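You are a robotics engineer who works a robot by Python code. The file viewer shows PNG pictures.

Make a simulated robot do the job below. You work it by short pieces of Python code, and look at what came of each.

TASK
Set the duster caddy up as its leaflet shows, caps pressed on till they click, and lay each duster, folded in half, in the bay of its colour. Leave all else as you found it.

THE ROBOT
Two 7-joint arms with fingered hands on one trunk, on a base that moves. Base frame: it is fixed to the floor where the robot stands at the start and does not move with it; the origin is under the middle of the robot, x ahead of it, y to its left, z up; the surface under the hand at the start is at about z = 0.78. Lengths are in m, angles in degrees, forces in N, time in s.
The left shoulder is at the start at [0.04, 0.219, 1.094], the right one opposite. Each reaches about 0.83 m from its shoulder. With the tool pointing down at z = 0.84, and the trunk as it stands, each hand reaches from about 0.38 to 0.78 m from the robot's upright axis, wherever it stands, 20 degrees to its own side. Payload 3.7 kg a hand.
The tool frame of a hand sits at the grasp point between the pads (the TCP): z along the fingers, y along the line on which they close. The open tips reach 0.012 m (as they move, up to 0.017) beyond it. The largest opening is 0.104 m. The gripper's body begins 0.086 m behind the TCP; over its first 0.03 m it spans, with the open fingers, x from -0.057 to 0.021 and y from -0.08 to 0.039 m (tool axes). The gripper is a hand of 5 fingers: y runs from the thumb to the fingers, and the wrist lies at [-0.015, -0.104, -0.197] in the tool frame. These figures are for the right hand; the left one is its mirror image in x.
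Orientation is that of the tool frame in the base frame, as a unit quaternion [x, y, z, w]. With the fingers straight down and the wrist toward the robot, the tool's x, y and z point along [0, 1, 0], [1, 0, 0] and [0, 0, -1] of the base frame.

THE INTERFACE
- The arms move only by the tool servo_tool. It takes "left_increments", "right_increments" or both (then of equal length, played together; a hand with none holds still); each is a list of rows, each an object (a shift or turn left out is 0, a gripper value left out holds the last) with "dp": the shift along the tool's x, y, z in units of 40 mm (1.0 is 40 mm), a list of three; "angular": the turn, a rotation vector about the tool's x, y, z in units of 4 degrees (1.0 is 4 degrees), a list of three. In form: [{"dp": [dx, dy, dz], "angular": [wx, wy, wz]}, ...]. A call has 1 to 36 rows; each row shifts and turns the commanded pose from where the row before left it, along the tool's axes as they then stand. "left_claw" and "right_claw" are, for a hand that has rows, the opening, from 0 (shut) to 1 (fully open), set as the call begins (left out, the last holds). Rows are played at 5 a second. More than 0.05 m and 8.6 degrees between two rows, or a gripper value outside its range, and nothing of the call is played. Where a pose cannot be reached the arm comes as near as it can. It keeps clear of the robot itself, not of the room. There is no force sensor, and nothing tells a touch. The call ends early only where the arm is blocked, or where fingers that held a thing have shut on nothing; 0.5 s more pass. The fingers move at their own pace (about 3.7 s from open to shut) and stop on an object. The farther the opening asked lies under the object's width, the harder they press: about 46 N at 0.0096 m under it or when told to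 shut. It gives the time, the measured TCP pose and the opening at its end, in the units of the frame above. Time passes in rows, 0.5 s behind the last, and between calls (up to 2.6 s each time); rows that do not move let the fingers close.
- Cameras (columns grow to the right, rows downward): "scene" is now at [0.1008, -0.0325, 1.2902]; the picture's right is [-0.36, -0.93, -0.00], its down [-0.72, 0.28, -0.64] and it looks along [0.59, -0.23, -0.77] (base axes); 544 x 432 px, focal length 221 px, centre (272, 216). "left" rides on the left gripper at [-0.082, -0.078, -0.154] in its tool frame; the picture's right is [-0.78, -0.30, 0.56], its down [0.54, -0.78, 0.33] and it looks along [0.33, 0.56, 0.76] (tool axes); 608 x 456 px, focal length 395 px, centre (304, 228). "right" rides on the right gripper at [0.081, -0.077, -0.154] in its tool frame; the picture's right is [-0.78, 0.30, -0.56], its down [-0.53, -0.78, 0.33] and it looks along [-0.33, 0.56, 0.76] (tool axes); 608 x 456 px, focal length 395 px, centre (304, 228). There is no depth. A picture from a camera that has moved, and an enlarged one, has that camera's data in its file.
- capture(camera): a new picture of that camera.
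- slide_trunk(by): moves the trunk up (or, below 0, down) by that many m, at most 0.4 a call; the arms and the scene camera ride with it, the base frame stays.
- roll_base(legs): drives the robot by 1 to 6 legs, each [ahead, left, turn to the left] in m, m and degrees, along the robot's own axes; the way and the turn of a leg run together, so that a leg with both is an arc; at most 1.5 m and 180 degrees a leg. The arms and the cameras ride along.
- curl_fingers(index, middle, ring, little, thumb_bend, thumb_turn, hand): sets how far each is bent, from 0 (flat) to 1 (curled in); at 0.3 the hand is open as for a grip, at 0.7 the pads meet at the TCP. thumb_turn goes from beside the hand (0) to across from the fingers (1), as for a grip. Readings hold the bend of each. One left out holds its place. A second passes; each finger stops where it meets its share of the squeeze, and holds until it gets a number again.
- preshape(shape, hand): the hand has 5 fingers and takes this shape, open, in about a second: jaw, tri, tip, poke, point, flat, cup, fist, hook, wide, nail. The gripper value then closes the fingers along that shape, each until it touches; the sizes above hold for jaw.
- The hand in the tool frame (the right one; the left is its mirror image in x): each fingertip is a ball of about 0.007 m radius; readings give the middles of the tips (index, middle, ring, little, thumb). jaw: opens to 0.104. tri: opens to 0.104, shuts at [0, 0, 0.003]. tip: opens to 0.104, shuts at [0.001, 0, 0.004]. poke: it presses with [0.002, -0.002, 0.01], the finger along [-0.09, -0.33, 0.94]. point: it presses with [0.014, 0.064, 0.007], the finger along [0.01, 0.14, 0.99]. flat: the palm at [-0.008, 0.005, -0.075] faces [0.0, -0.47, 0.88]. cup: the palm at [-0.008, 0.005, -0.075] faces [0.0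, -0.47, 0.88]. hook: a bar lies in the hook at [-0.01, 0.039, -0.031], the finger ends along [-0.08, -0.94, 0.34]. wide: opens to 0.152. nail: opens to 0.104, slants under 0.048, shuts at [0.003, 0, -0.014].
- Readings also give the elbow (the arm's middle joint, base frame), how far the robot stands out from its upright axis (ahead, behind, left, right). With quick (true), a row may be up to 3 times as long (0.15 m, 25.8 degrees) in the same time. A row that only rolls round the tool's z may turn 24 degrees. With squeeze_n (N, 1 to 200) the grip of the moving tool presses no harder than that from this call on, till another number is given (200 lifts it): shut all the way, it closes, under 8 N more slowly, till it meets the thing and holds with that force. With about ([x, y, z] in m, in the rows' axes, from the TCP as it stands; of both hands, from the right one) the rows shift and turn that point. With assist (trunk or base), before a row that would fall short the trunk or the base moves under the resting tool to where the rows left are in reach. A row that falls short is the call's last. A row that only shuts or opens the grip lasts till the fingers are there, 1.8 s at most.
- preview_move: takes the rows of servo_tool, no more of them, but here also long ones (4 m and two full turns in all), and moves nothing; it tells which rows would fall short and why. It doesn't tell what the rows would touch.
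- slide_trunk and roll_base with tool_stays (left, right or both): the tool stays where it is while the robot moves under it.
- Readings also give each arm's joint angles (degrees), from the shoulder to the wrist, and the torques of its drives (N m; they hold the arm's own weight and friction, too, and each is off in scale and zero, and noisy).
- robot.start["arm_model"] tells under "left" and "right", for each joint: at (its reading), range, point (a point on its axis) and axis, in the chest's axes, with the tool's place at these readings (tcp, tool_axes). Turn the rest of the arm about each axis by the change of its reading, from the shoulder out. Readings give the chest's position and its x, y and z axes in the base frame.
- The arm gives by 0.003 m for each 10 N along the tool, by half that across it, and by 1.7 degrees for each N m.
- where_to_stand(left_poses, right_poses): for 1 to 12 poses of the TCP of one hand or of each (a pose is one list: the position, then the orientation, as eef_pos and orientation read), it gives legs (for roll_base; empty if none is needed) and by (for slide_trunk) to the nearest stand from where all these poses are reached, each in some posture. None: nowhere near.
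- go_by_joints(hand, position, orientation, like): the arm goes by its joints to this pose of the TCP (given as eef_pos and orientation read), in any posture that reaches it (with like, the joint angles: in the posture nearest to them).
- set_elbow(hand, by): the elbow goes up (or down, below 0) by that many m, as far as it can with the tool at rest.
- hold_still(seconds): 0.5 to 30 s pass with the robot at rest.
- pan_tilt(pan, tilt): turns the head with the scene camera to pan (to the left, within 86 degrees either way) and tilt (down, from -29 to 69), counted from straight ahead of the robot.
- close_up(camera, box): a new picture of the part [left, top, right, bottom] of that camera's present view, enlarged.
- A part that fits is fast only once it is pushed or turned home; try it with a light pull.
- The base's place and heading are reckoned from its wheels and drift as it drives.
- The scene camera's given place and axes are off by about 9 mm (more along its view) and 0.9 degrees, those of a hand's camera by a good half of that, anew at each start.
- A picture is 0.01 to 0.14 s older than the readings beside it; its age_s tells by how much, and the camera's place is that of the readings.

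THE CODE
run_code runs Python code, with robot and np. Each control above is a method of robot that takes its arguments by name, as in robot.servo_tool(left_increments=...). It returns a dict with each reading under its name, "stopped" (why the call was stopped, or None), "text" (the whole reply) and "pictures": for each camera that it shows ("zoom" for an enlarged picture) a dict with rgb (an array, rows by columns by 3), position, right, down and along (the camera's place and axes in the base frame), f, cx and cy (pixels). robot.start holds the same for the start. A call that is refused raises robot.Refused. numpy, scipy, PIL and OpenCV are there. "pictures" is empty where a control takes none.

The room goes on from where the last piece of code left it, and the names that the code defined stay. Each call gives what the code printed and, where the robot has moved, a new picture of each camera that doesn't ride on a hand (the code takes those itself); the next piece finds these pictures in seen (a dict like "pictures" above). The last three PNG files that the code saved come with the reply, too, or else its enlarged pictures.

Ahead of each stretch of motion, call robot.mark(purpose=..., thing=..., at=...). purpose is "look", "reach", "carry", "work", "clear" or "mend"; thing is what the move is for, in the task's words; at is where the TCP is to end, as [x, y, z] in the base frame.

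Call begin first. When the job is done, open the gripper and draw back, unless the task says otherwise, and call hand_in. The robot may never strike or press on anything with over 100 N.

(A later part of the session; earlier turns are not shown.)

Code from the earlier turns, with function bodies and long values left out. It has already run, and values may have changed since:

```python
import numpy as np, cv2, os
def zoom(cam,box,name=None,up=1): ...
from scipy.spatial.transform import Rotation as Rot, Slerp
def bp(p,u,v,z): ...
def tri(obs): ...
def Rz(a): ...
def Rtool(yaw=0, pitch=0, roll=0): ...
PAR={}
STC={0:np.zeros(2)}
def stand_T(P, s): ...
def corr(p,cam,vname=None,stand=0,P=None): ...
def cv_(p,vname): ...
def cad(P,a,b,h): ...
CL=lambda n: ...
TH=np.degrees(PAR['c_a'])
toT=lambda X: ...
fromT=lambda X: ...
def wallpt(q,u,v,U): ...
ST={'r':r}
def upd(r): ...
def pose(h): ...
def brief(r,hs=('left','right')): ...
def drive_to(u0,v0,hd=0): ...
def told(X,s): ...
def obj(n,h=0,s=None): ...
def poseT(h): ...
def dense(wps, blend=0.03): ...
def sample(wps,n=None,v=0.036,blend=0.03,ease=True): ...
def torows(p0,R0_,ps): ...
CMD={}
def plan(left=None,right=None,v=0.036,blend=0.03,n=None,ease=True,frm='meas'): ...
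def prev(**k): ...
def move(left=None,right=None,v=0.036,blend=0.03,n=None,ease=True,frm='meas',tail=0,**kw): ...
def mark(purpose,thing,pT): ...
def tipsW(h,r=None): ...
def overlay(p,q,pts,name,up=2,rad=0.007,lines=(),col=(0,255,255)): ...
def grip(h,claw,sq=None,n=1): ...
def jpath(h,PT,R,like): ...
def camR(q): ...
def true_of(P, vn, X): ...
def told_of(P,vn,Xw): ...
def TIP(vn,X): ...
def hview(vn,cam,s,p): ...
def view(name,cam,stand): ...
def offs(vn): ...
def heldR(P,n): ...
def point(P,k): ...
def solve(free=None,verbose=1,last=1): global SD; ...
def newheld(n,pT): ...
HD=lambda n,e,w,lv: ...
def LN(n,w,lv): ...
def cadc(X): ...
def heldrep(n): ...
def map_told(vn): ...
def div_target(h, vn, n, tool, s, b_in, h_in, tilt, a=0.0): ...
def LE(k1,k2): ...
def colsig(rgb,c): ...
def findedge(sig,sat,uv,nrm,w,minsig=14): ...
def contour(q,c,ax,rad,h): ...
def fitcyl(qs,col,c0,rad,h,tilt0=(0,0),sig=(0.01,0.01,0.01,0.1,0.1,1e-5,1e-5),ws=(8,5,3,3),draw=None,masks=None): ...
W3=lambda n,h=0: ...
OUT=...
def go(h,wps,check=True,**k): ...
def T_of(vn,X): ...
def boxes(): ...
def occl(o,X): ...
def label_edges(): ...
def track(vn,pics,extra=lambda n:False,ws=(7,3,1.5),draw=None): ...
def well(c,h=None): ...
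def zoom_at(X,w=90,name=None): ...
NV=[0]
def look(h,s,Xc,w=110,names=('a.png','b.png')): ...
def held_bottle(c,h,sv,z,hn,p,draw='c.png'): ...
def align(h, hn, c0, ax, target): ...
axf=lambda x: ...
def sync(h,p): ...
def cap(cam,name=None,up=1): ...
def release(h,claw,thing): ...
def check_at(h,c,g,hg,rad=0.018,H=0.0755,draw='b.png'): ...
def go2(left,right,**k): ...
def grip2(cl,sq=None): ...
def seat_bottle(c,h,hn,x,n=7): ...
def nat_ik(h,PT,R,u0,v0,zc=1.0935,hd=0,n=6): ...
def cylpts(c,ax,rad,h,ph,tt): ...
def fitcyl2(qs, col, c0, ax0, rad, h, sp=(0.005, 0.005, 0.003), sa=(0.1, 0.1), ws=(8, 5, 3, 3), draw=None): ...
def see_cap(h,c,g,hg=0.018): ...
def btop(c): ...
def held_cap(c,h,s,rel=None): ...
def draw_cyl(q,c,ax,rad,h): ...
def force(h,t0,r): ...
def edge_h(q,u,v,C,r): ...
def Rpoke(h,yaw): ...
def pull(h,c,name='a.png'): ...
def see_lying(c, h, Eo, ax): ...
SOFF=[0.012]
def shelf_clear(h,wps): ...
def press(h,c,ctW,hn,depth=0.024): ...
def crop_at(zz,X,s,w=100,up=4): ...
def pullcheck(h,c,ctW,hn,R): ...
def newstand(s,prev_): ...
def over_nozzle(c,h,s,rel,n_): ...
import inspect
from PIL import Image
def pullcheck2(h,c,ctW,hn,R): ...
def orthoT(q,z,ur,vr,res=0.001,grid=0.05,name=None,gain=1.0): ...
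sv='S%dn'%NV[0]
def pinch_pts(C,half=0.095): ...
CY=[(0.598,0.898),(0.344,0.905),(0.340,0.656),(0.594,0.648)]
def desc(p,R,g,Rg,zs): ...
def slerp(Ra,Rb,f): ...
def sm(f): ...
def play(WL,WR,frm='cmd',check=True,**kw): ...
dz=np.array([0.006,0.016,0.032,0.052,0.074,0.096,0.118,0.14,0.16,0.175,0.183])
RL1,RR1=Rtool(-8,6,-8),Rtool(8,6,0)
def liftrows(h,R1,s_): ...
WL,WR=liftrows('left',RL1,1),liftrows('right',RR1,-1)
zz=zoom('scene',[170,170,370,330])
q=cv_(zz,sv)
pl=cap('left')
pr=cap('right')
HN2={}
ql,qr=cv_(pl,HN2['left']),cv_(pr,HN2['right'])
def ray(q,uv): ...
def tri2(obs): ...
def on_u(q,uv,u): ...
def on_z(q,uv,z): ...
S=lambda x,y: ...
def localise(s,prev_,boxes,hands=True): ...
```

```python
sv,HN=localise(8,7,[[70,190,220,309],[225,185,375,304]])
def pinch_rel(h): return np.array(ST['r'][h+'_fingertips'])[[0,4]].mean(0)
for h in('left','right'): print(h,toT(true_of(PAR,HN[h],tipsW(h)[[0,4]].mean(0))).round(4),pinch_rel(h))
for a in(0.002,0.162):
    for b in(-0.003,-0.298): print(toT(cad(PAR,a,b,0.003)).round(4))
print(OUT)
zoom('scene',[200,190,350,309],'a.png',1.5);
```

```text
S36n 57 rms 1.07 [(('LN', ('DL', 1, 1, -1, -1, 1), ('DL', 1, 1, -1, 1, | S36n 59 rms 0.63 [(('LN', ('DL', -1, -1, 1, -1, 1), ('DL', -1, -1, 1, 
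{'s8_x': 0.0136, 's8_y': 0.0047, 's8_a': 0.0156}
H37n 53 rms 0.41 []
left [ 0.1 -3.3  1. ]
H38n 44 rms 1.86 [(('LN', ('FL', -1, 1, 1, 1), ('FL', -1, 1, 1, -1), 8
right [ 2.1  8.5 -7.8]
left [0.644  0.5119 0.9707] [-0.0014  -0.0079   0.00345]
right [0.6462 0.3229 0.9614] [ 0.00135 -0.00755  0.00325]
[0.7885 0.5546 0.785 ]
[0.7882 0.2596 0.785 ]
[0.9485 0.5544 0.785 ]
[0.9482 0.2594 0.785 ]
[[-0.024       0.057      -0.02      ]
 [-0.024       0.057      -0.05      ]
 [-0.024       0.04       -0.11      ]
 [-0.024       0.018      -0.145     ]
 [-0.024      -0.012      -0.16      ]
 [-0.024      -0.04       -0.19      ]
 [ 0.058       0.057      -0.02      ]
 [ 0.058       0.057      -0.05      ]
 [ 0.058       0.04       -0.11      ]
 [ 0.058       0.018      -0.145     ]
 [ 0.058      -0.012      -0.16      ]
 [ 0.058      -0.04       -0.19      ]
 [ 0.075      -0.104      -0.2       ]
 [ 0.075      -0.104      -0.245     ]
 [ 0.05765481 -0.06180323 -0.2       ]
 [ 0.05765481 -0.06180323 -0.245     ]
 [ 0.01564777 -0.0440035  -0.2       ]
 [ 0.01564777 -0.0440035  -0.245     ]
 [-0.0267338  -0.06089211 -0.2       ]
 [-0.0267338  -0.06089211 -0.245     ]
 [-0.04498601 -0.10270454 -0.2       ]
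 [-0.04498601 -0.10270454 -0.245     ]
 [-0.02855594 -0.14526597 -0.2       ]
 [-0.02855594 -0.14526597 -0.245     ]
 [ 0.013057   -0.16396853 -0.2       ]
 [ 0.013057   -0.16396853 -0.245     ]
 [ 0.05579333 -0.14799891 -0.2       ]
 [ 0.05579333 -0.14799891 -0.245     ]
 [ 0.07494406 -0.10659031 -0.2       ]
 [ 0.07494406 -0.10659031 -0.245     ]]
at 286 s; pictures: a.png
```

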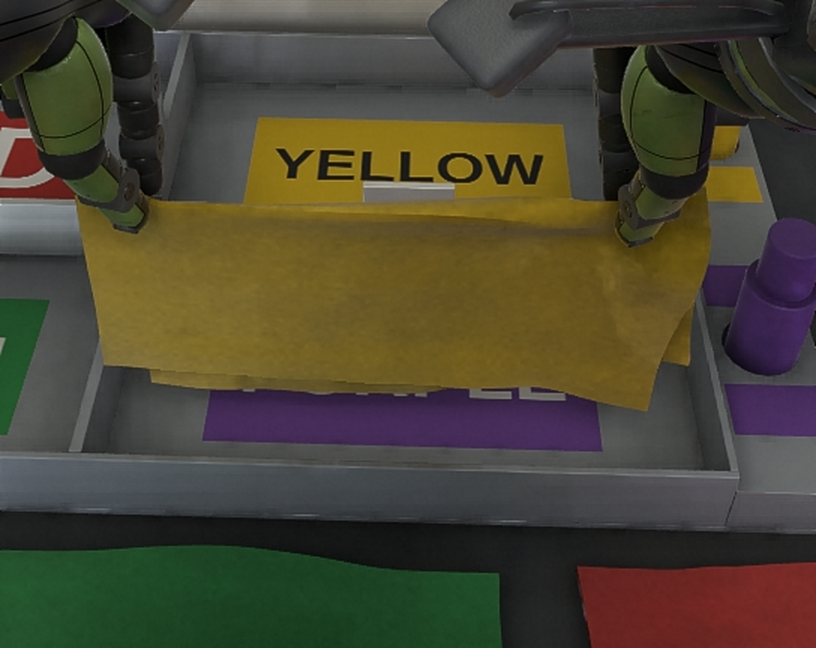

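```python
OFF={'left':np.array([0,-0.0033,0.0]),'right':np.array([0,0.007,0.001])}
def tcp_for(h,X,R,s,rel=None):
    rel=pinch_rel(h) if rel is None else rel
    return toT(told(fromT(np.array(X,float)),s))-OFF[h]-R@rel
def pinch_true(h,s):
    p,R=poseT(h); Rs,ts=stand_T(PAR,s); return toT(Rs@fromT(p+R@pinch_rel(h)+OFF[h])+ts)
REL={h:pinch_rel(h) for h in('left','right')}
print([pinch_true(h,8).round(4) for h in('left','right')])
hd8=-np.degrees(PAR['s8_a'])
vL,vR=0.5085,0.3165
def RW(h,pit,f):   # yaw/roll blend from carry to laying posture
    if h=='left': return Rtool(-8-8*f,pit,-8*(1-f))
    return Rtool(8*(1-f),pit,0)
path=[(0.655,0.974,6.5,0.05),(0.678,0.980,7,0.2),(0.706,0.985,8,0.4),(0.734,0.986,9,0.6),(0.760,0.984,10,0.8),(0.782,0.978,10.5,0.93),(0.797,0.968,11,1),(0.803,0.957,11,1),(0.804,0.95,11,1)]
v0={h:pinch_true(h,8)[1] for h in('left','right')}
def rows_for(path,vs,s,v0=None):
    W={}
    for h in('left','right'):
        W[h]=[]
        for u,z,pit,f in path:
            R=RW(h,pit,f); v=vs[h] if v0 is None else v0[h]+(vs[h]-v0[h])*f
            W[h].append((tcp_for(h,[u,v,z],R,s,REL[h]),R))
    return W['left'],W['right']
WL,WR=rows_for(path,dict(left=vL,right=vR),8,v0)
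lay=[(0.806,0.936,11.5,1),(0.812,0.918,12.5,1),(0.823,0.898,14,1),(0.840,0.878,15.5,1),(0.859,0.859,17,1),(0.878,0.841,18.5,1),(0.896,0.825,19.5,1),(0.909,0.814,20,1),(0.916,0.808,20,1)]
WL2,WR2=rows_for(lay,dict(left=vL,right=vR),8)
print(shelf_clear('left',WL+WL2),shelf_clear('right',WR+WR2))
print(robot.preview_move(left_increments=torows(*CMD['left'],WL+WL2),right_increments=torows(*CMD['right'],WR+WR2))['text'])
print(CMD['left'][0],poseT('left')[0],WL[0][0])
```

```text
[array([0.644 , 0.5119, 0.9696]), array([0.6437, 0.3217, 0.9701])]
-0.023 -0.005
left hand would fall short: row 1, 2, 3, 4, 5, 6, 7, 8, 9, 10, 11, 12, 13, 14, 15, 16, 17, 18 (row 1: joint 2 at its end (1 is at the shoulder); short by 0.049 m and 0.0 degrees; no clear posture reaches the last pose from here; it does with the base 0.212 m ahead and -0.212 to the left; with assist the robot looks for a place from which the rows are in reach)
right hand would fall short: row 5, 6, 7, 8, 9, 10, 11, 12, 13, 14, 15, 16, 17, 18 (row 5: the arm is stretched; short by 0.028 m and 2.0 degrees; no clear posture reaches the last pose from here; it does with the base 0.2 m ahead and 0.0 to the left and the trunk moved by -0.15; with assist the robot looks for a place from which the rows are in reach)
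left fingertips at the last pose, as now bent (base frame): [[1.08, -0.123, 0.813], [1.064, -0.102, 0.869], [1.07, -0.085, 0.875], [1.073, -0.074, 0.88], [1.069, -0.114, 0.807]]
right fingertips at the last pose, as now bent (base frame): [[1.035, -0.312, 0.811], [1.01, -0.316, 0.869], [1.001, -0.333, 0.875], [0.996, -0.343, 0.878], [1.021, -0.31, 0.805]]
[0.47598305 0.85981792 0.973     ] [0.64103872 0.50108306 0.97365764] [0.65204154 0.50059993 0.97810805]
at 286 s; pictures: scene
```

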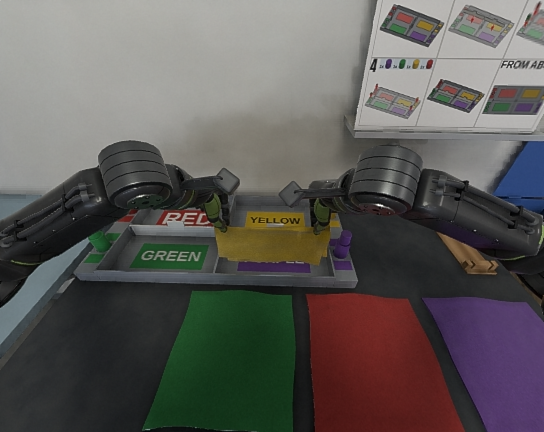

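```python
for h in('left','right'): CMD[h]=poseT(h)
pr=cap('right'); p,R=poseT('right'); qr=corr(pr,'right',None,0)
def to_tool(uv,x):
    o,d=ray(qr,(uv[0]/1.5,uv[1]/1.5)); o=R.T@(toT(o)-p); d=R.T@toT(d); return (o+d*(x-o[0])/d[0]).round(4)
for nm,uv,x in(('tip',(465,455),0.002),('DIP',(480,415),0.010),('PIP',(527,360),0.013),('PIPback',(527,338),0.008),('knuckle',(640,236),0.015),('knuckle2',(700,228),0.012),('thumbIP',(460,507),0.01),('thumbMCP',(530,560),0.006),('thumb base',(640,620),0.005)): print(nm,to_tool(uv,x))
print(robot.preview_move(left_increments=torows(*CMD['left'],WL+WL2),right_increments=torows(*CMD['right'],WR+WR2))['text'])
print(SOFF)
```

```text
tip [0.002  0.0002 0.0031]
DIP [ 0.01    0.0061 -0.0127]
PIP [ 0.013   0.0166 -0.0344]
PIPback [ 0.008   0.0335 -0.0228]
knuckle [ 0.015   0.04   -0.0731]
knuckle2 [ 0.012   0.0341 -0.0889]
thumbIP [ 0.01   -0.0247 -0.0179]
thumbMCP [ 0.006  -0.0393 -0.0472]
thumb base [ 0.005  -0.0512 -0.0784]
every row is in reach
left fingertips at the last pose, as now bent (base frame): [[1.001, 0.262, 0.811], [0.986, 0.283, 0.868], [0.991, 0.299, 0.874], [0.995, 0.311, 0.879], [0.991, 0.271, 0.805]]
right fingertips at the last pose, as now bent (base frame): [[0.951, 0.069, 0.81], [0.927, 0.065, 0.868], [0.918, 0.049, 0.874], [0.912, 0.039, 0.877], [0.938, 0.072, 0.804]]
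[0.012]
at 286 s; pictures: scene
```

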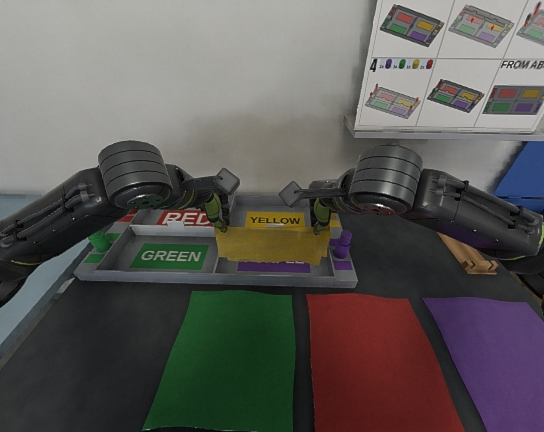

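```python
mark('carry','yellow duster',(WL2[-1][0]+WR2[-1][0])/2)
r=play(WL,WR)
print([pinch_true(h,8).round(4) for h in('left','right')])
zoom('scene',[200,165,350,284],'a.png',1.5); cap('left','b.png',1.5); cap('right','c.png',1.5);
```

```text
every row is in reach
t 288.4 stopped None base [0.2639, 0.3528, -14.1] chest z 1.0915
left T [0.8002 0.4935 0.9553] ypr [-16.   10.9  -0.1] open 0.0 q [74.3, 29.0, -59.4, 90.6, 46.3, -73.7, 37.5] elb [0.49 0.76 1.02]
right T [0.7962 0.2908 0.9535] ypr [ 0.  10.9 -0.1] open 0.0 q [79.1, 29.6, -67.5, 93.1, 40.3, -81.1, 56.8] elb [0.5  0.04 1.05]
  left err [-0.3 -0.3  0.4] tips [[-0.0027, -0.0005, 0.003], [-0.0001, -0.0153, 0.0039]]
  right err [-0.9  0.  -0.1] tips [[0.0019, 0.0013, 0.0032], [0.0007, -0.0149, 0.0041]]
[array([0.8037, 0.5082, 0.9504]), array([0.8039, 0.3165, 0.9496])]
at 289 s; pictures: scene, a.png, b.png, c.png
```

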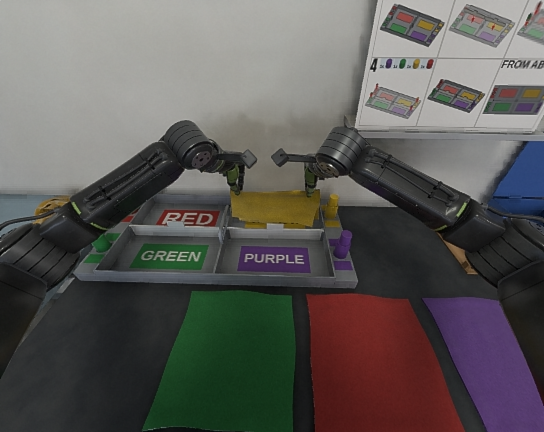

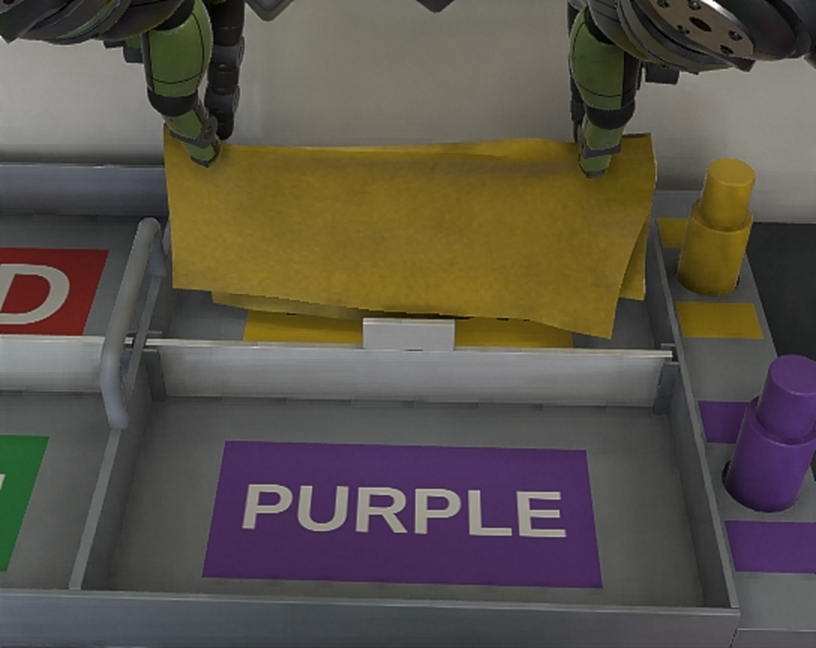

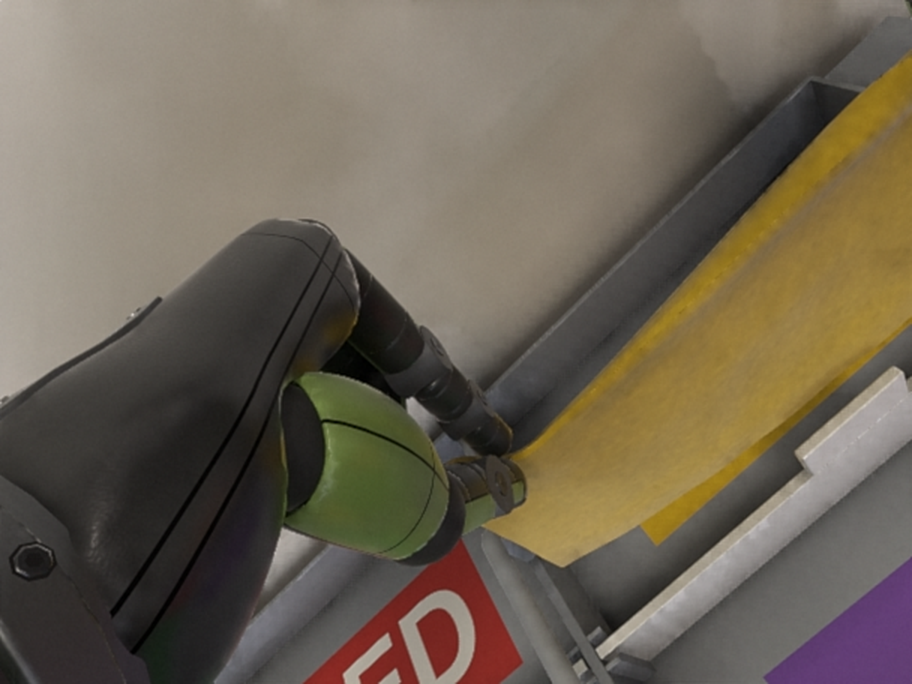

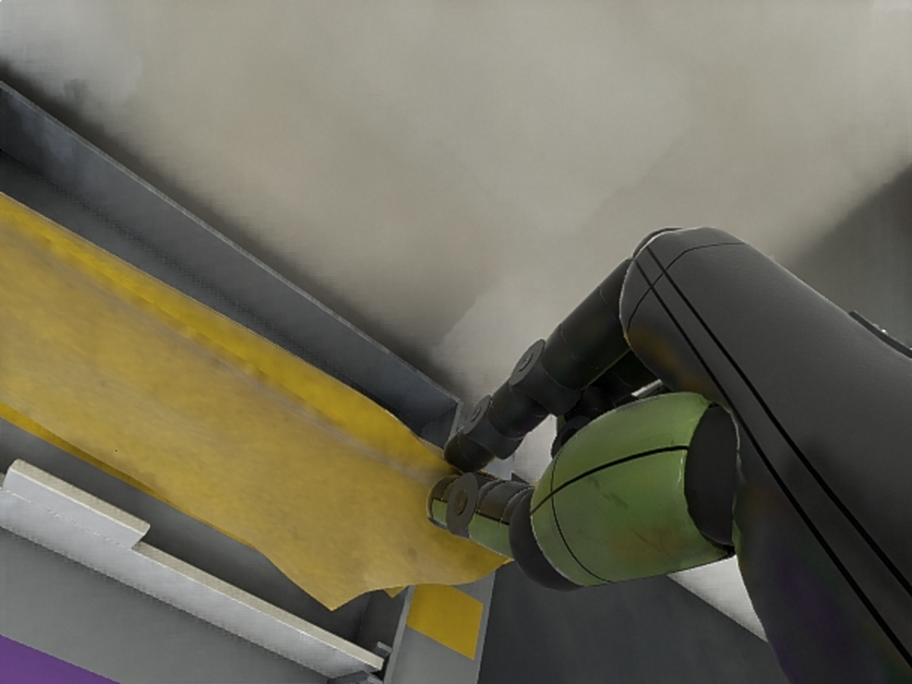

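```python
def qhand(h,p,s):
    q=corr(p,h,None,s); q['position']=q['position']+fromT(OFF[h]); return q
zz=zoom('scene',[200,165,350,284]); q=cv_(zz,sv); pl=cap('left'); pr=cap('right'); ql,qr=qhand('left',pl,8),qhand('right',pr,8)
print('NL',tri2([(q,S(174,288)),(ql,S(563,566))])); print('NR',tri2([(q,S(611,337)),(qr,S(333,609))])); print('FR',tri2([(q,S(643,299)),(qr,S(395,598))]))
print('FL',on_u(q,S(213,303),0.81),on_u(q,S(213,303),0.82),'TL',on_u(q,S(165,124),0.808),'TR',on_u(q,S(650,133),0.808))
```

```text
NL (array([0.8232, 0.5439, 0.8334]), [0.3, 0.3])
NR (array([0.7947, 0.2944, 0.8302]), [0.8, 0.8])
FR (array([0.8013, 0.2788, 0.8539]), [1.4, 1.4])
FL [0.81   0.5192 0.8344] [0.82   0.5214 0.8252] TL [0.808  0.5316 0.9567] TR [0.808  0.2905 0.9574]
at 289 s; pictures: 596_zoom.png
```

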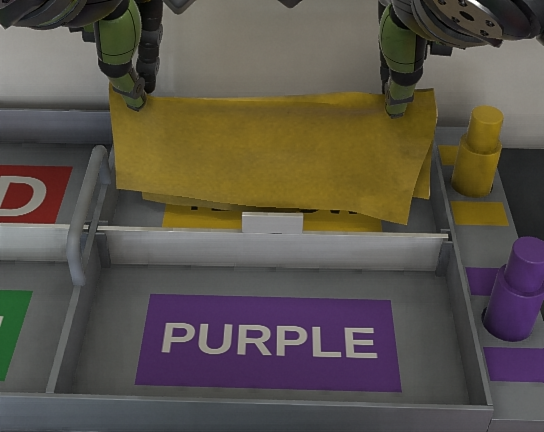

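```python
lay=[(0.805,0.936,11.5,1),(0.809,0.918,12.5,1),(0.820,0.898,14,1),(0.839,0.878,15.5,1),(0.859,0.859,17,1),(0.879,0.841,18.5,1),(0.898,0.825,19.5,1),(0.912,0.814,20,1),(0.919,0.808,20,1)]
WL2,WR2=rows_for(lay,dict(left=vL,right=vR),8)
r=play(WL2,WR2)
print([pinch_true(h,8).round(4) for h in('left','right')])
zoom('scene',[205,165,345,276],'a.png',1.5); cap('left','b.png',1.5); cap('right','c.png',1.5);
```

```text
every row is in reach
t 291.7 stopped None base [0.2639, 0.3528, -14.1] chest z 1.0908
left T [0.9148 0.4921 0.814 ] ypr [-16.3  20.    0.3] open 0.0 q [65.4, 16.9, -63.6, 55.5, 36.5, -37.4, 28.2] elb [0.5  0.7  0.97]
right T [0.9112 0.2885 0.8125] ypr [ 0.4 20.1 -0.4] open 0.0 q [68.3, 17.9, -73.1, 59.7, 21.5, -47.7, 58.1] elb [0.5  0.1  0.98]
  left err [ 0.1 -0.1  0.1] tips [[-0.0027, -0.0005, 0.003], [-0.0001, -0.0153, 0.0039]]
  right err [-0.1 -0.5 -0.1] tips [[0.0019, 0.0013, 0.0032], [0.0008, -0.0135, 0.0043]]
[array([0.9191, 0.5085, 0.8081]), array([0.9204, 0.316 , 0.8079])]
at 292 s; pictures: scene, a.png, b.png, c.png
```

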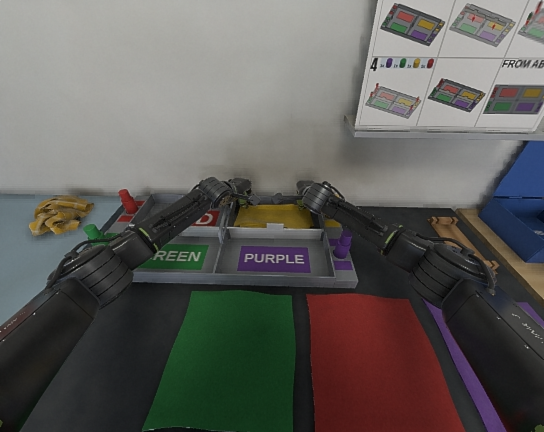

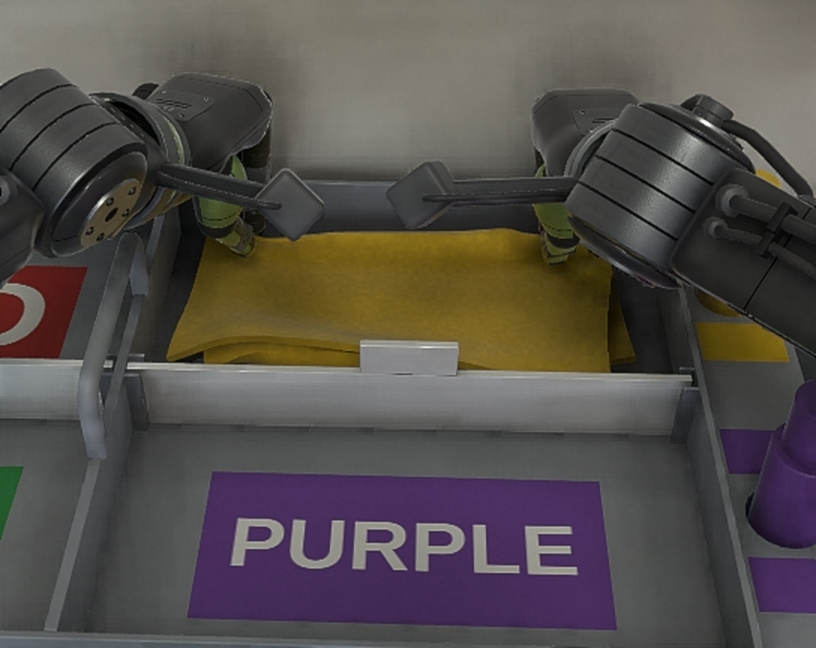

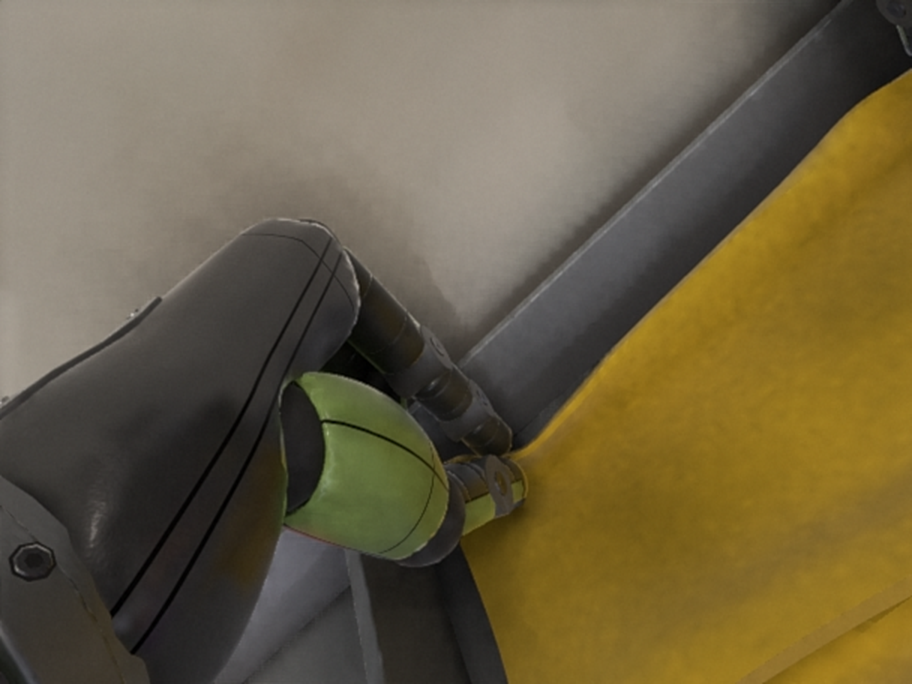

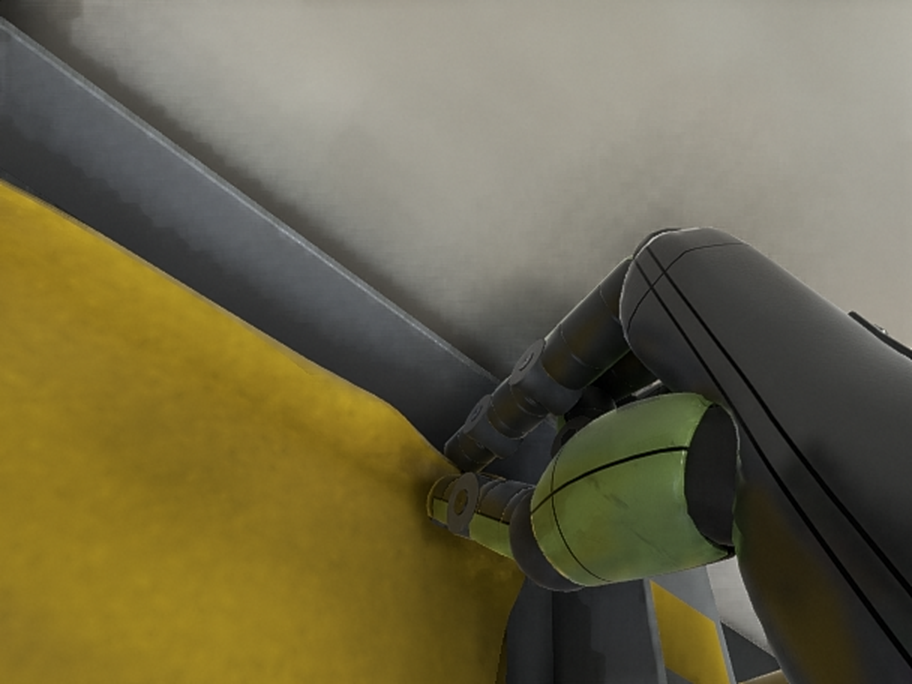

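```python
mark('clear','yellow duster',[0.85,0.39,0.93])
stp=lambda h,d:(CMD[h][0]+np.array(d),CMD[h][1])
r=play([stp('left',[-0.002,0,0.0])],[stp('right',[-0.002,0,0.0])],check=False,left_claw=0.14,right_claw=0.14)
upd_=[(-0.002,0.008),(-0.006,0.024),(-0.014,0.046),(-0.028,0.070),(-0.046,0.092),(-0.064,0.108),(-0.076,0.116)]
WL=[stp('left',[a,0,b]) for a,b in upd_]; WR=[stp('right',[a,0,b]) for a,b in upd_]
WL=[(p,slerp(R,Rtool(-12,10,-3),sm(i/6))) for i,(p,R) in enumerate(WL)]; WR=[(p,slerp(R,Rtool(2,10,3),sm(i/6))) for i,(p,R) in enumerate(WR)]
r=play(WL,WR)
zz=zoom('scene',[205,165,345,276],'a.png',1.5); pl=cap('left','b.png',1.5); pr=cap('right','c.png',1.5);
```

```text
t 293.0 stopped None base [0.2639, 0.3528, -14.1] chest z 1.0908
left T [0.9128 0.4921 0.8134] ypr [-16.1  20.    0.2] open 0.0092 q [65.1, 17.2, -63.5, 56.3, 36.0, -37.7, 28.8] elb [0.5  0.7  0.97]
right T [0.9091 0.2884 0.8133] ypr [ 0.3 20.2 -0.4] open 0.0076 q [68.2, 18.2, -73.1, 60.6, 21.2, -48.2, 58.4] elb [0.5  0.1  0.98]
  left err [ 0.2 -0.  -0.5] tips [[-0.0002, 0.0096, 0.0023], [-0.0001, -0.0127, 0.003]]
  right err [-0.2 -0.5  0.7] tips [[0.0009, 0.009, 0.0038], [-0.0001, -0.0123, 0.0029]]
every row is in reach
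t 295.0 stopped None base [0.2639, 0.3528, -14.1] chest z 1.0921
left T [0.8365 0.4922 0.9295] ypr [-12.4  10.   -3.1] open 0.0121 q [74.0, 25.2, -60.7, 79.6, 46.0, -67.9, 36.8] elb [0.5  0.74 1.02]
right T [0.8326 0.2887 0.9292] ypr [ 2.  10.3  2.7] open 0.016 q [77.4, 28.0, -67.7, 83.1, 42.3, -71.1, 51.3] elb [0.5  0.05 1.04]
  left err [-0.2  0.  -0.4] tips [[-0.0006, 0.0142, 0.0038], [0.0004, -0.0167, 0.0028]]
  right err [-0.7 -0.3  0.6] tips [[0.0001, 0.0143, 0.0041], [0.0001, -0.0159, 0.0031]]
at 295 s; pictures: scene, a.png, b.png, c.png
```

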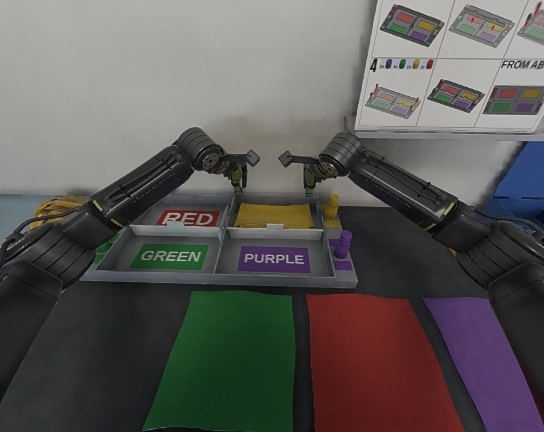

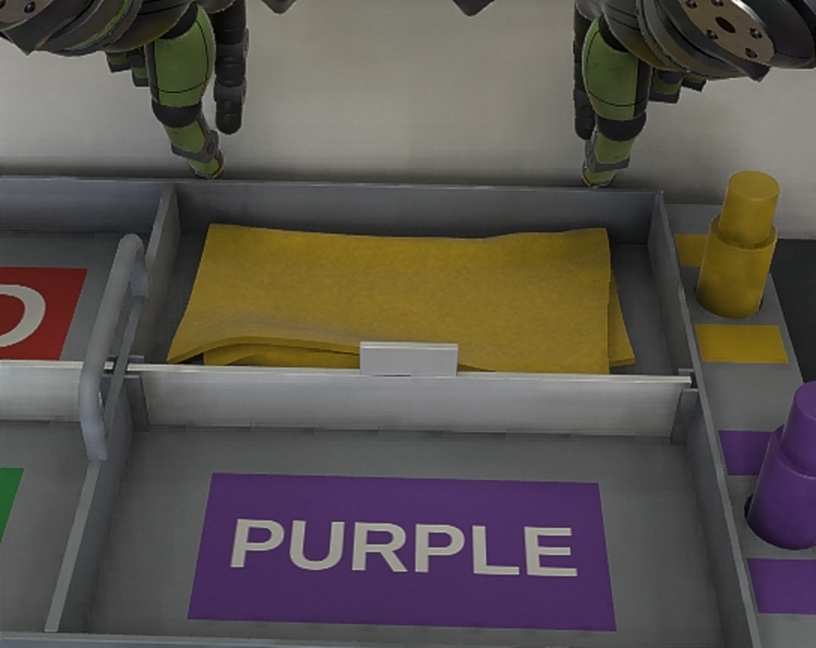

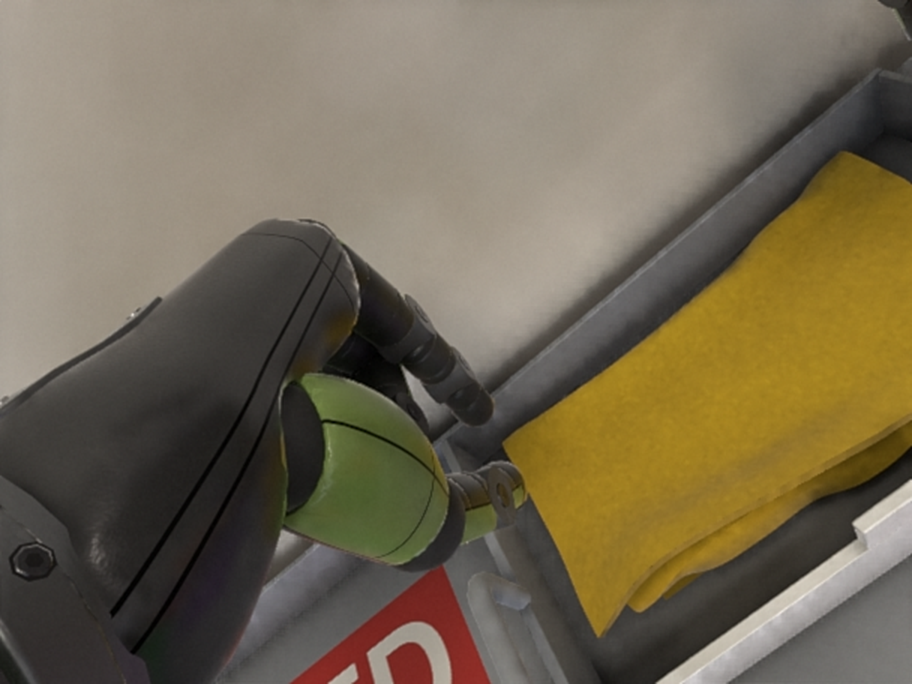

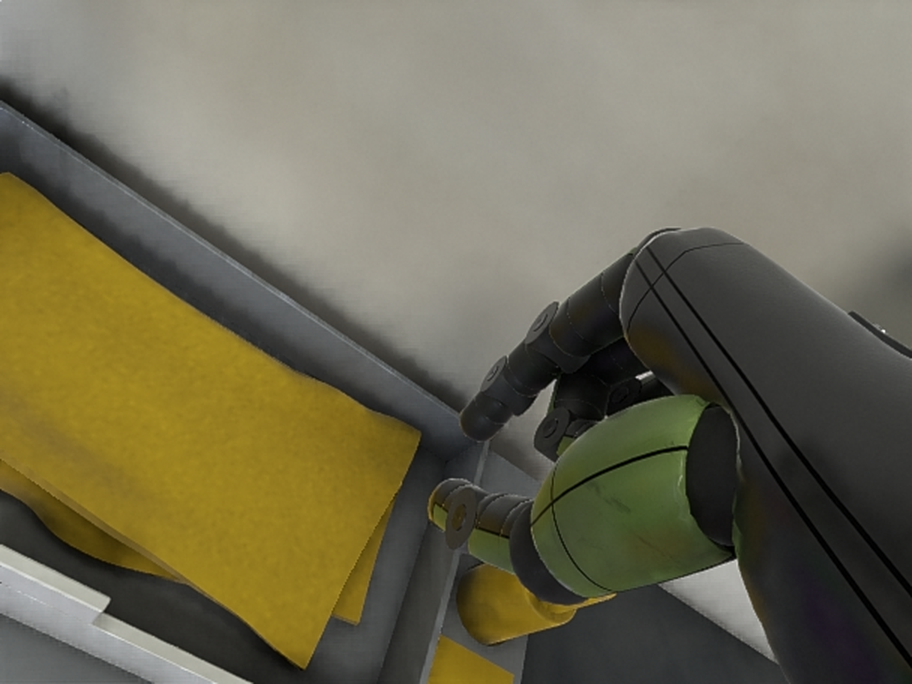

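```python
q=cv_(zz,sv); ql,qr=qhand('left',pl,8),qhand('right',pr,8)
A=orthoT(ql,0.792,(0.77,0.97),(0.24,0.58),0.0004,gain=1.2); B=orthoT(qr,0.792,(0.77,0.97),(0.24,0.58),0.0004,gain=1.2)
Image.fromarray(np.vstack([A,B])).save('a.png')
print('top NL',tri2([(q,S(168,359)),(ql,S(599,636))]),on_z(ql,S(599,636),0.788))
print('fold L',tri2([(q,S(210,224)),(ql,S(502,444))]))
print('fold R',tri2([(q,S(607,228)),(qr,S(421,432)),(ql,S(845,151))]))
print('low FR',tri2([(q,S(635,361)),(qr,S(358,623))]),on_z(qr,S(358,623),0.787))
print('top NR',on_z(qr,S(305,668),0.788)); print('low FL',on_z(ql,S(640,610),0.787))
zoom('left',[380,300,580,450],'b.png',1.5); zoom('scene',[228,205,288,240],'c.png',1.5);
```

```text
top NL (array([0.8228, 0.5422, 0.7968]), [0.4, 0.4]) [0.8258 0.5451 0.788 ]
fold L (array([0.9354, 0.5333, 0.8045]), [0.6, 0.6])
fold R (array([0.9446, 0.2861, 0.7997]), [0.9, 1.7, 1.7])
low FR (array([0.8344, 0.2798, 0.793 ]), [1.0, 1.0]) [0.8369 0.2765 0.787 ]
top NR [0.8095 0.2934 0.788 ]
low FL [0.8246 0.5219 0.787 ]
at 295 s; pictures: a.png, b.png, c.png
```

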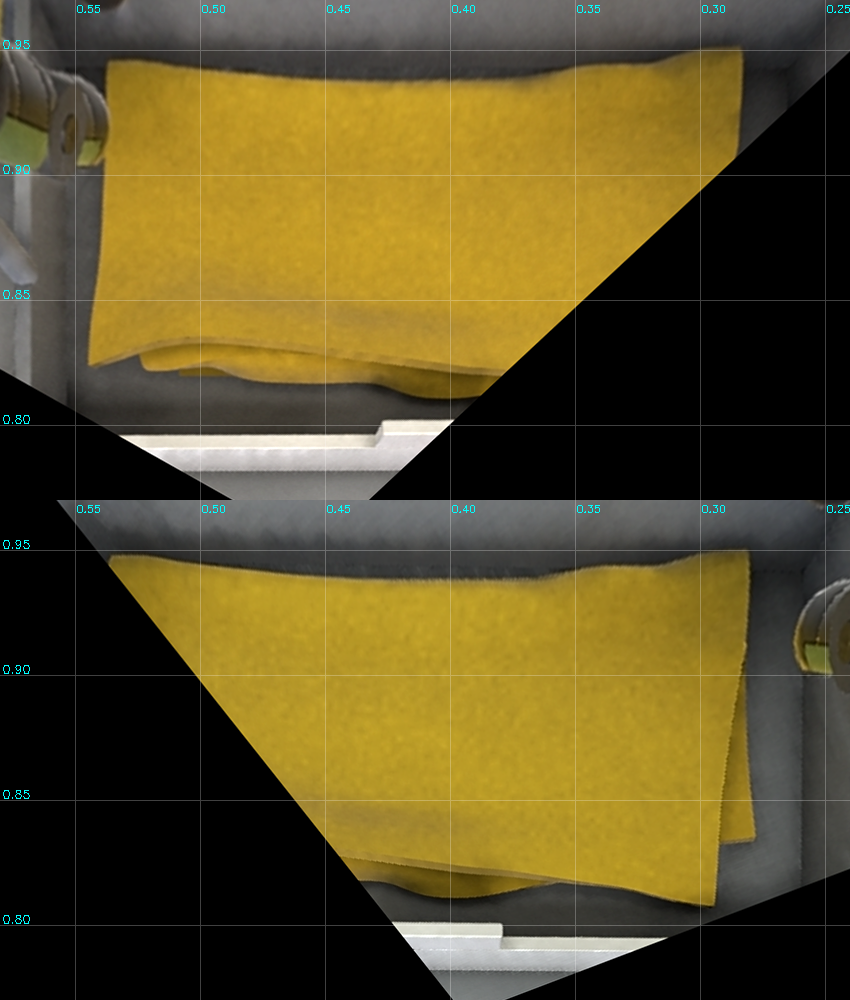

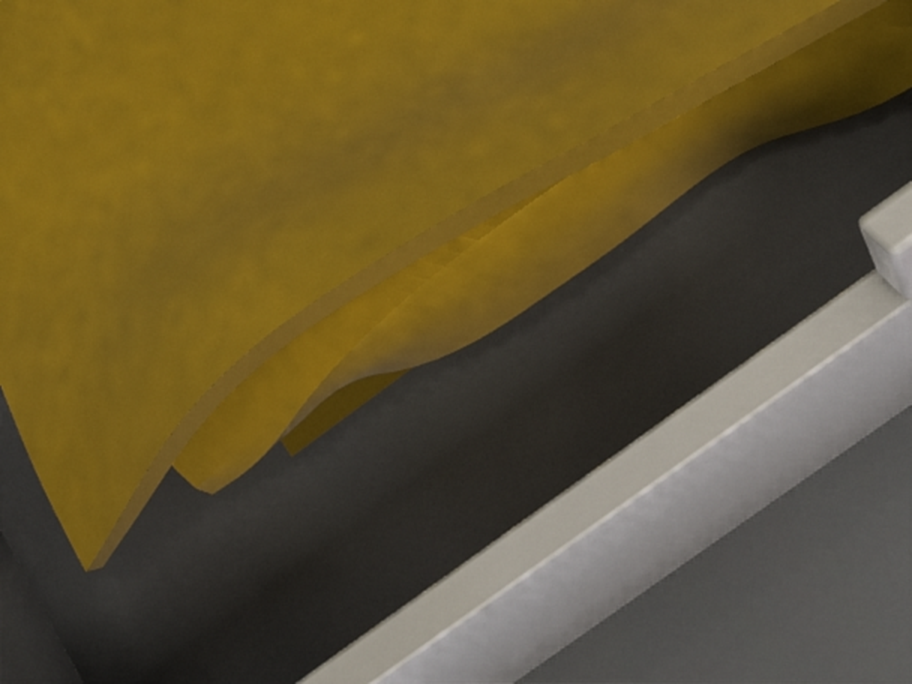

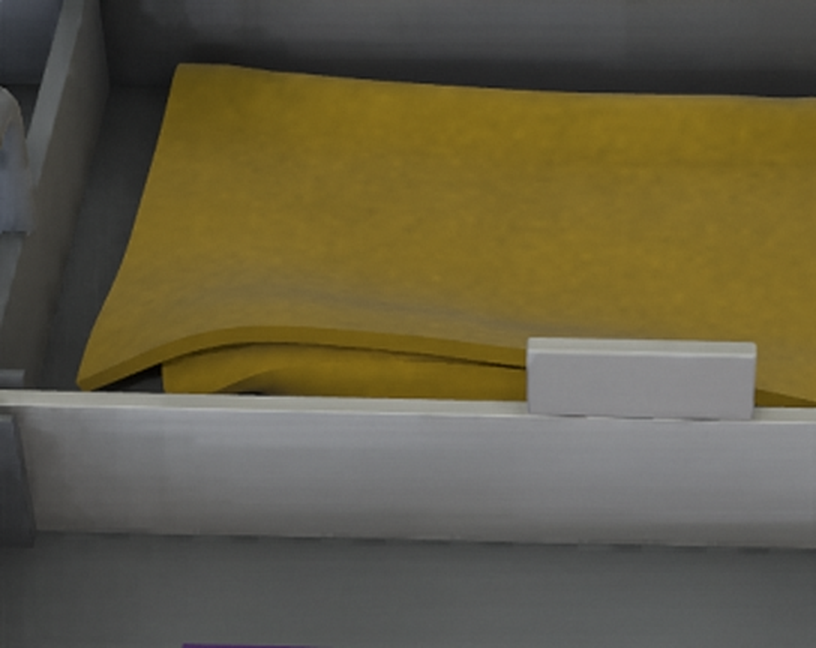

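```python
def baseT(): return toT(list(ST['r']['robot x, y, heading'][:2])+[0])
def ready_rows(n=9,z=0.915,reach=0.45,zmid=None):
    b=baseT(); hd=ST['r']['robot x, y, heading'][2]-TH; out=[]
    for h,s_ in(('left',1),('right',-1)):
        p,R=CMD[h]; g=b+Rz(hd)@np.array([reach,s_*0.1,z]); Rg=Rtool(hd,0,-s_*10); W=[]
        for i in range(1,n+1):
            f=sm(i/n)*0.6+0.4*i/n; x=p+(g-p)*f; x[2]=p[2]+(g[2]-p[2])*sm((f-0.5)/0.5); W.append((x,slerp(R,Rg,f)))
        out.append(W)
    return out
WL,WR=ready_rows()
mark('clear','yellow duster',(WL[-1][0]+WR[-1][0])/2)
r=play(WL,WR,left_claw=0.68,right_claw=0.68)
mark('reach','purple duster',[0.46,-0.09,0.915])
r=drive_to(0.015,-0.09)
for h in('left','right'): CMD[h]=poseT(h)
cap('left','b.png'); cap('right','c.png');
```

```text
every row is in reach
t 297.1 stopped None base [0.2639, 0.3528, -14.1] chest z 1.0917
left T [0.6243 0.5018 0.9148] ypr [-0.6  0.1 -9.8] open 0.0727 q [64.8, 40.4, -57.9, 126.7, 48.3, -94.5, 73.7] elb [0.45 0.81 0.99]
right T [0.622  0.3    0.9144] ypr [-0.4  0.4  9.7] open 0.0688 q [70.4, 42.7, -64.6, 127.4, 50.0, -91.4, 78.1] elb [ 0.45 -0.02  1.02]
  left err [-0.4  1.2 -0.2] tips [[0.0, 0.0417, 0.005], [-0.0005, -0.043, 0.0037]]
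  right err [-0.8 -0.7 -0.6] tips [[-0.0008, 0.0415, 0.0041], [0.0002, -0.0435, 0.0034]]
t 300.3 stopped None base [-0.0019, -0.0957, -13.5] chest z 1.0916
left T [0.4697 0.0075 0.9138] ypr [-0.2 -0.  -9.9] open 0.0727 q [64.9, 40.3, -57.9, 126.5, 48.4, -94.5, 73.5] elb [0.29 0.32 1.  ]
right T [ 0.4678 -0.1944  0.9141] ypr [-0.1  0.2  9.9] open 0.0688 q [70.3, 42.9, -64.4, 127.3, 50.3, -91.1, 77.9] elb [ 0.3  -0.52  1.02]
base T [ 0.021 -0.093  0.   ]
at 300 s; pictures: scene, b.png, c.png
```

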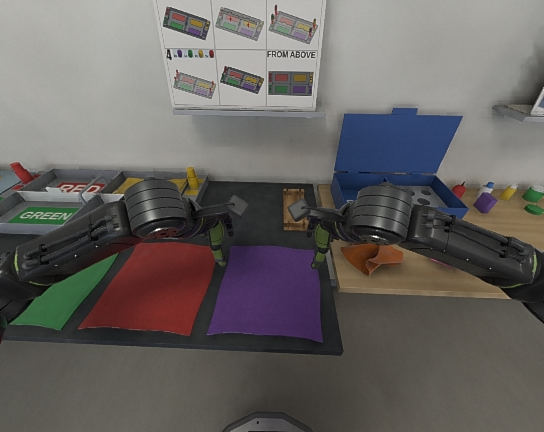

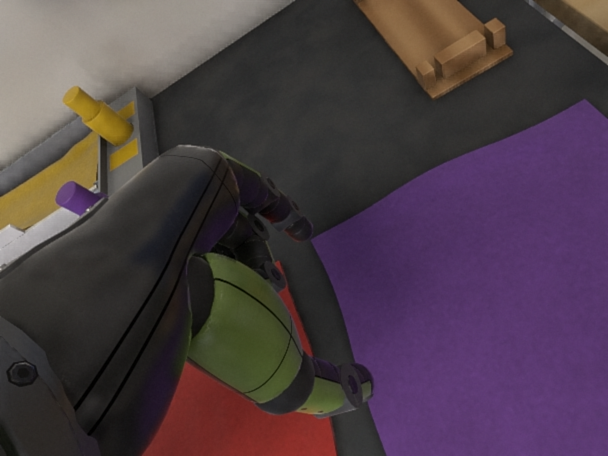

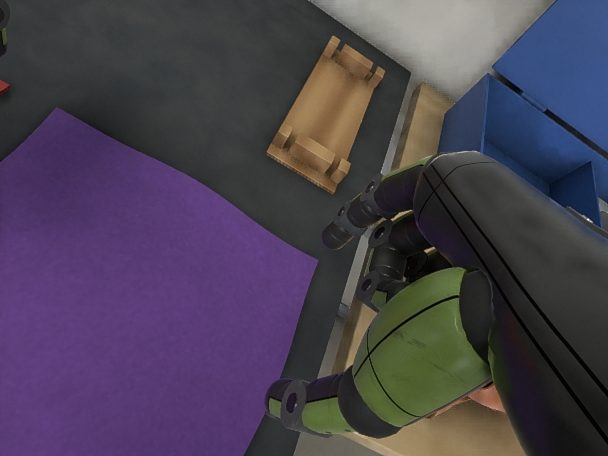

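```python
print({k:np.round([PAR['v_%s_r%d'%(k,i)] for i in range(3)]+[PAR['v_%s_t%d'%(k,i)] for i in range(3)],4).tolist() for k in('S31n','S36n')})
def cloth_mask(im,col):
    hsv=cv2.cvtColor(cv2.GaussianBlur(im,(0,0),1.2),cv2.COLOR_RGB2HSV).astype(int); H0=dict(R=0,Y=23,G=68,P=137)[col]
    dh=np.abs((hsv[...,0]-H0+90)%180-90); return ((dh<14)&(hsv[...,1]>95)&(hsv[...,2]>35)).astype(np.uint8)
def corners(q,col,cu,cv,name=None,z=0.785,res=0.0005):
    ur=(cu-0.16,cu+0.16); vr=(cv-0.16,cv+0.16); im=orthoT(q,z,ur,vr,res,grid=0); m=cloth_mask(im,col)
    n,lab=cv2.connectedComponents(m); k=lab[lab.shape[0]//2,lab.shape[1]//2]; ys,xs=np.nonzero(lab==k); U=ur[1]-ys*res; V=vr[1]-xs*res
    C=[]
    for a,b in((1,1),(-1,1),(-1,-1),(1,-1)):
        i=np.argmax(a*U+b*V); C.append((round(U[i]+a*0.0005,4),round(V[i]+b*0.0005,4)))
    if name:
        im=orthoT(q,z,ur,vr,res,gain=1.4)
        for u,v in C: cv2.circle(im,(int((vr[1]-v)/res),int((ur[1]-u)/res)),6,(255,255,255),1)
        Image.fromarray(im).save(name)
    return C
zz=zoom('scene',[195,232,335,343]); q=corr(zz,'scene',None,0)
CP=corners(q,'P',0.47,-0.09,'a.png'); print(CP)
pl=cap('left'); pr=cap('right'); ql,qr=qhand('left',pl,0),qhand('right',pr,0)
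print('FL',on_z(ql,(311,240),0.785),on_z(qr,(57,107),0.785),'FR',on_z(ql,(586,98),0.785),on_z(qr,(319,260),0.785))
print(np.array(CY))
```

```text
{'S31n': [-0.0001, 0.0002, -0.0003, -0.0, 0.0002, 0.0002], 'S36n': [0.0005, -0.0005, 0.0005, 0.0, 0.0002, 0.0002]}
[(np.float64(0.5825), np.float64(0.0285)), (np.float64(0.3305), np.float64(0.0415)), (np.float64(0.321), np.float64(-0.209)), (np.float64(0.5735), np.float64(-0.22))]
FL [0.5828 0.0296 0.785 ] [0.5835 0.0272 0.785 ] FR [ 0.5745 -0.2216  0.785 ] [ 0.5731 -0.2233  0.785 ]
[[0.598 0.898]
 [0.344 0.905]
 [0.34  0.656]
 [0.594 0.648]]
at 300 s; pictures: a.png
```

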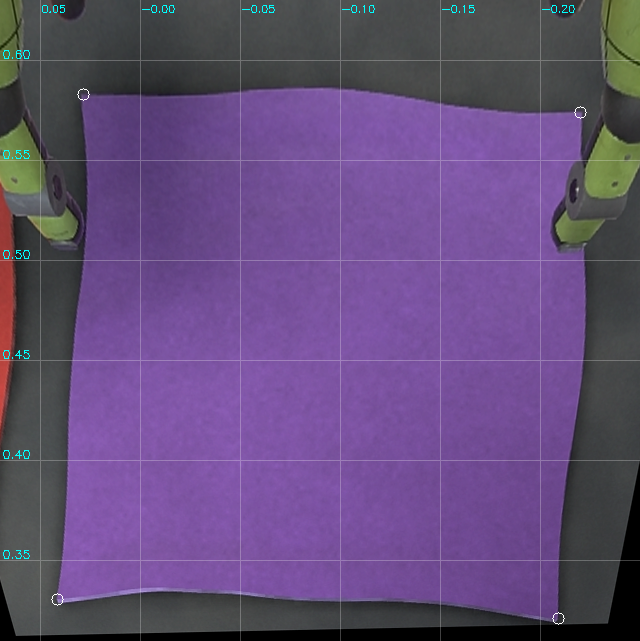

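```python
def land(aL,aR,yw,pit=0.5,zL=0.7905,zR=0.7895,claw=None,thing=''):
    gL=np.r_[np.array(aL)-OFF['left'][:2],zL]; gR=np.r_[np.array(aR)-OFF['right'][:2],zR]
    fr=np.array([0.09,0.25,0.43,0.6,0.75,0.86,0.93,0.975,1.0])
    (pL,RL),(pR,RR)=CMD['left'],CMD['right']
    RLp,RRp=Rtool(yw,pit,-10),Rtool(yw,pit,10)
    gL[:2]-=(RLp@[0,0,0.004])[:2]; gR[:2]-=(RRp@[0,0,0.004])[:2]
    WL=desc(pL,RL,gL,RLp,pL[2]+(gL[2]-pL[2])*fr); WR=desc(pR,RR,gR,RRp,pR[2]+(gR[2]-pR[2])*fr)
    mark('reach',thing,(gL+gR)/2)
    r=play(WL,WR,**({} if claw is None else dict(left_claw=claw,right_claw=claw)))
    for h in('left','right'): print(h,tipsW(h)[[0,4],2].round(4))
    return r
r=land((0.4585,0.004),(0.4505,-0.190),-2.4,thing='purple duster')
cap('left','b.png'); cap('right','c.png');
```

```text
every row is in reach
t 302.6 stopped None base [-0.002, -0.0959, -13.6] chest z 1.0916
left T [0.457  0.0071 0.7927] ypr [-2.2  0.4 -9.6] open 0.067 q [48.9, 43.5, -65.8, 124.8, 30.5, -79.5, 73.0] elb [0.25 0.33 0.94]
right T [ 0.4497 -0.1992  0.7915] ypr [-2.   0.3 10. ] open 0.0688 q [54.9, 45.0, -74.2, 126.9, 29.4, -80.7, 83.5] elb [ 0.26 -0.52  0.96]
  left err [-1.5 -0.9  2.2] tips [[-0.0002, 0.0395, 0.0043], [-0.0005, -0.04, 0.0032]]
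  right err [-0.8 -1.5  2. ] tips [[-0.0008, 0.0415, 0.0041], [0.0002, -0.0435, 0.0034]]
left [0.7887 0.7894]
right [0.7875 0.788 ]
at 303 s; pictures: scene, b.png, c.png
```

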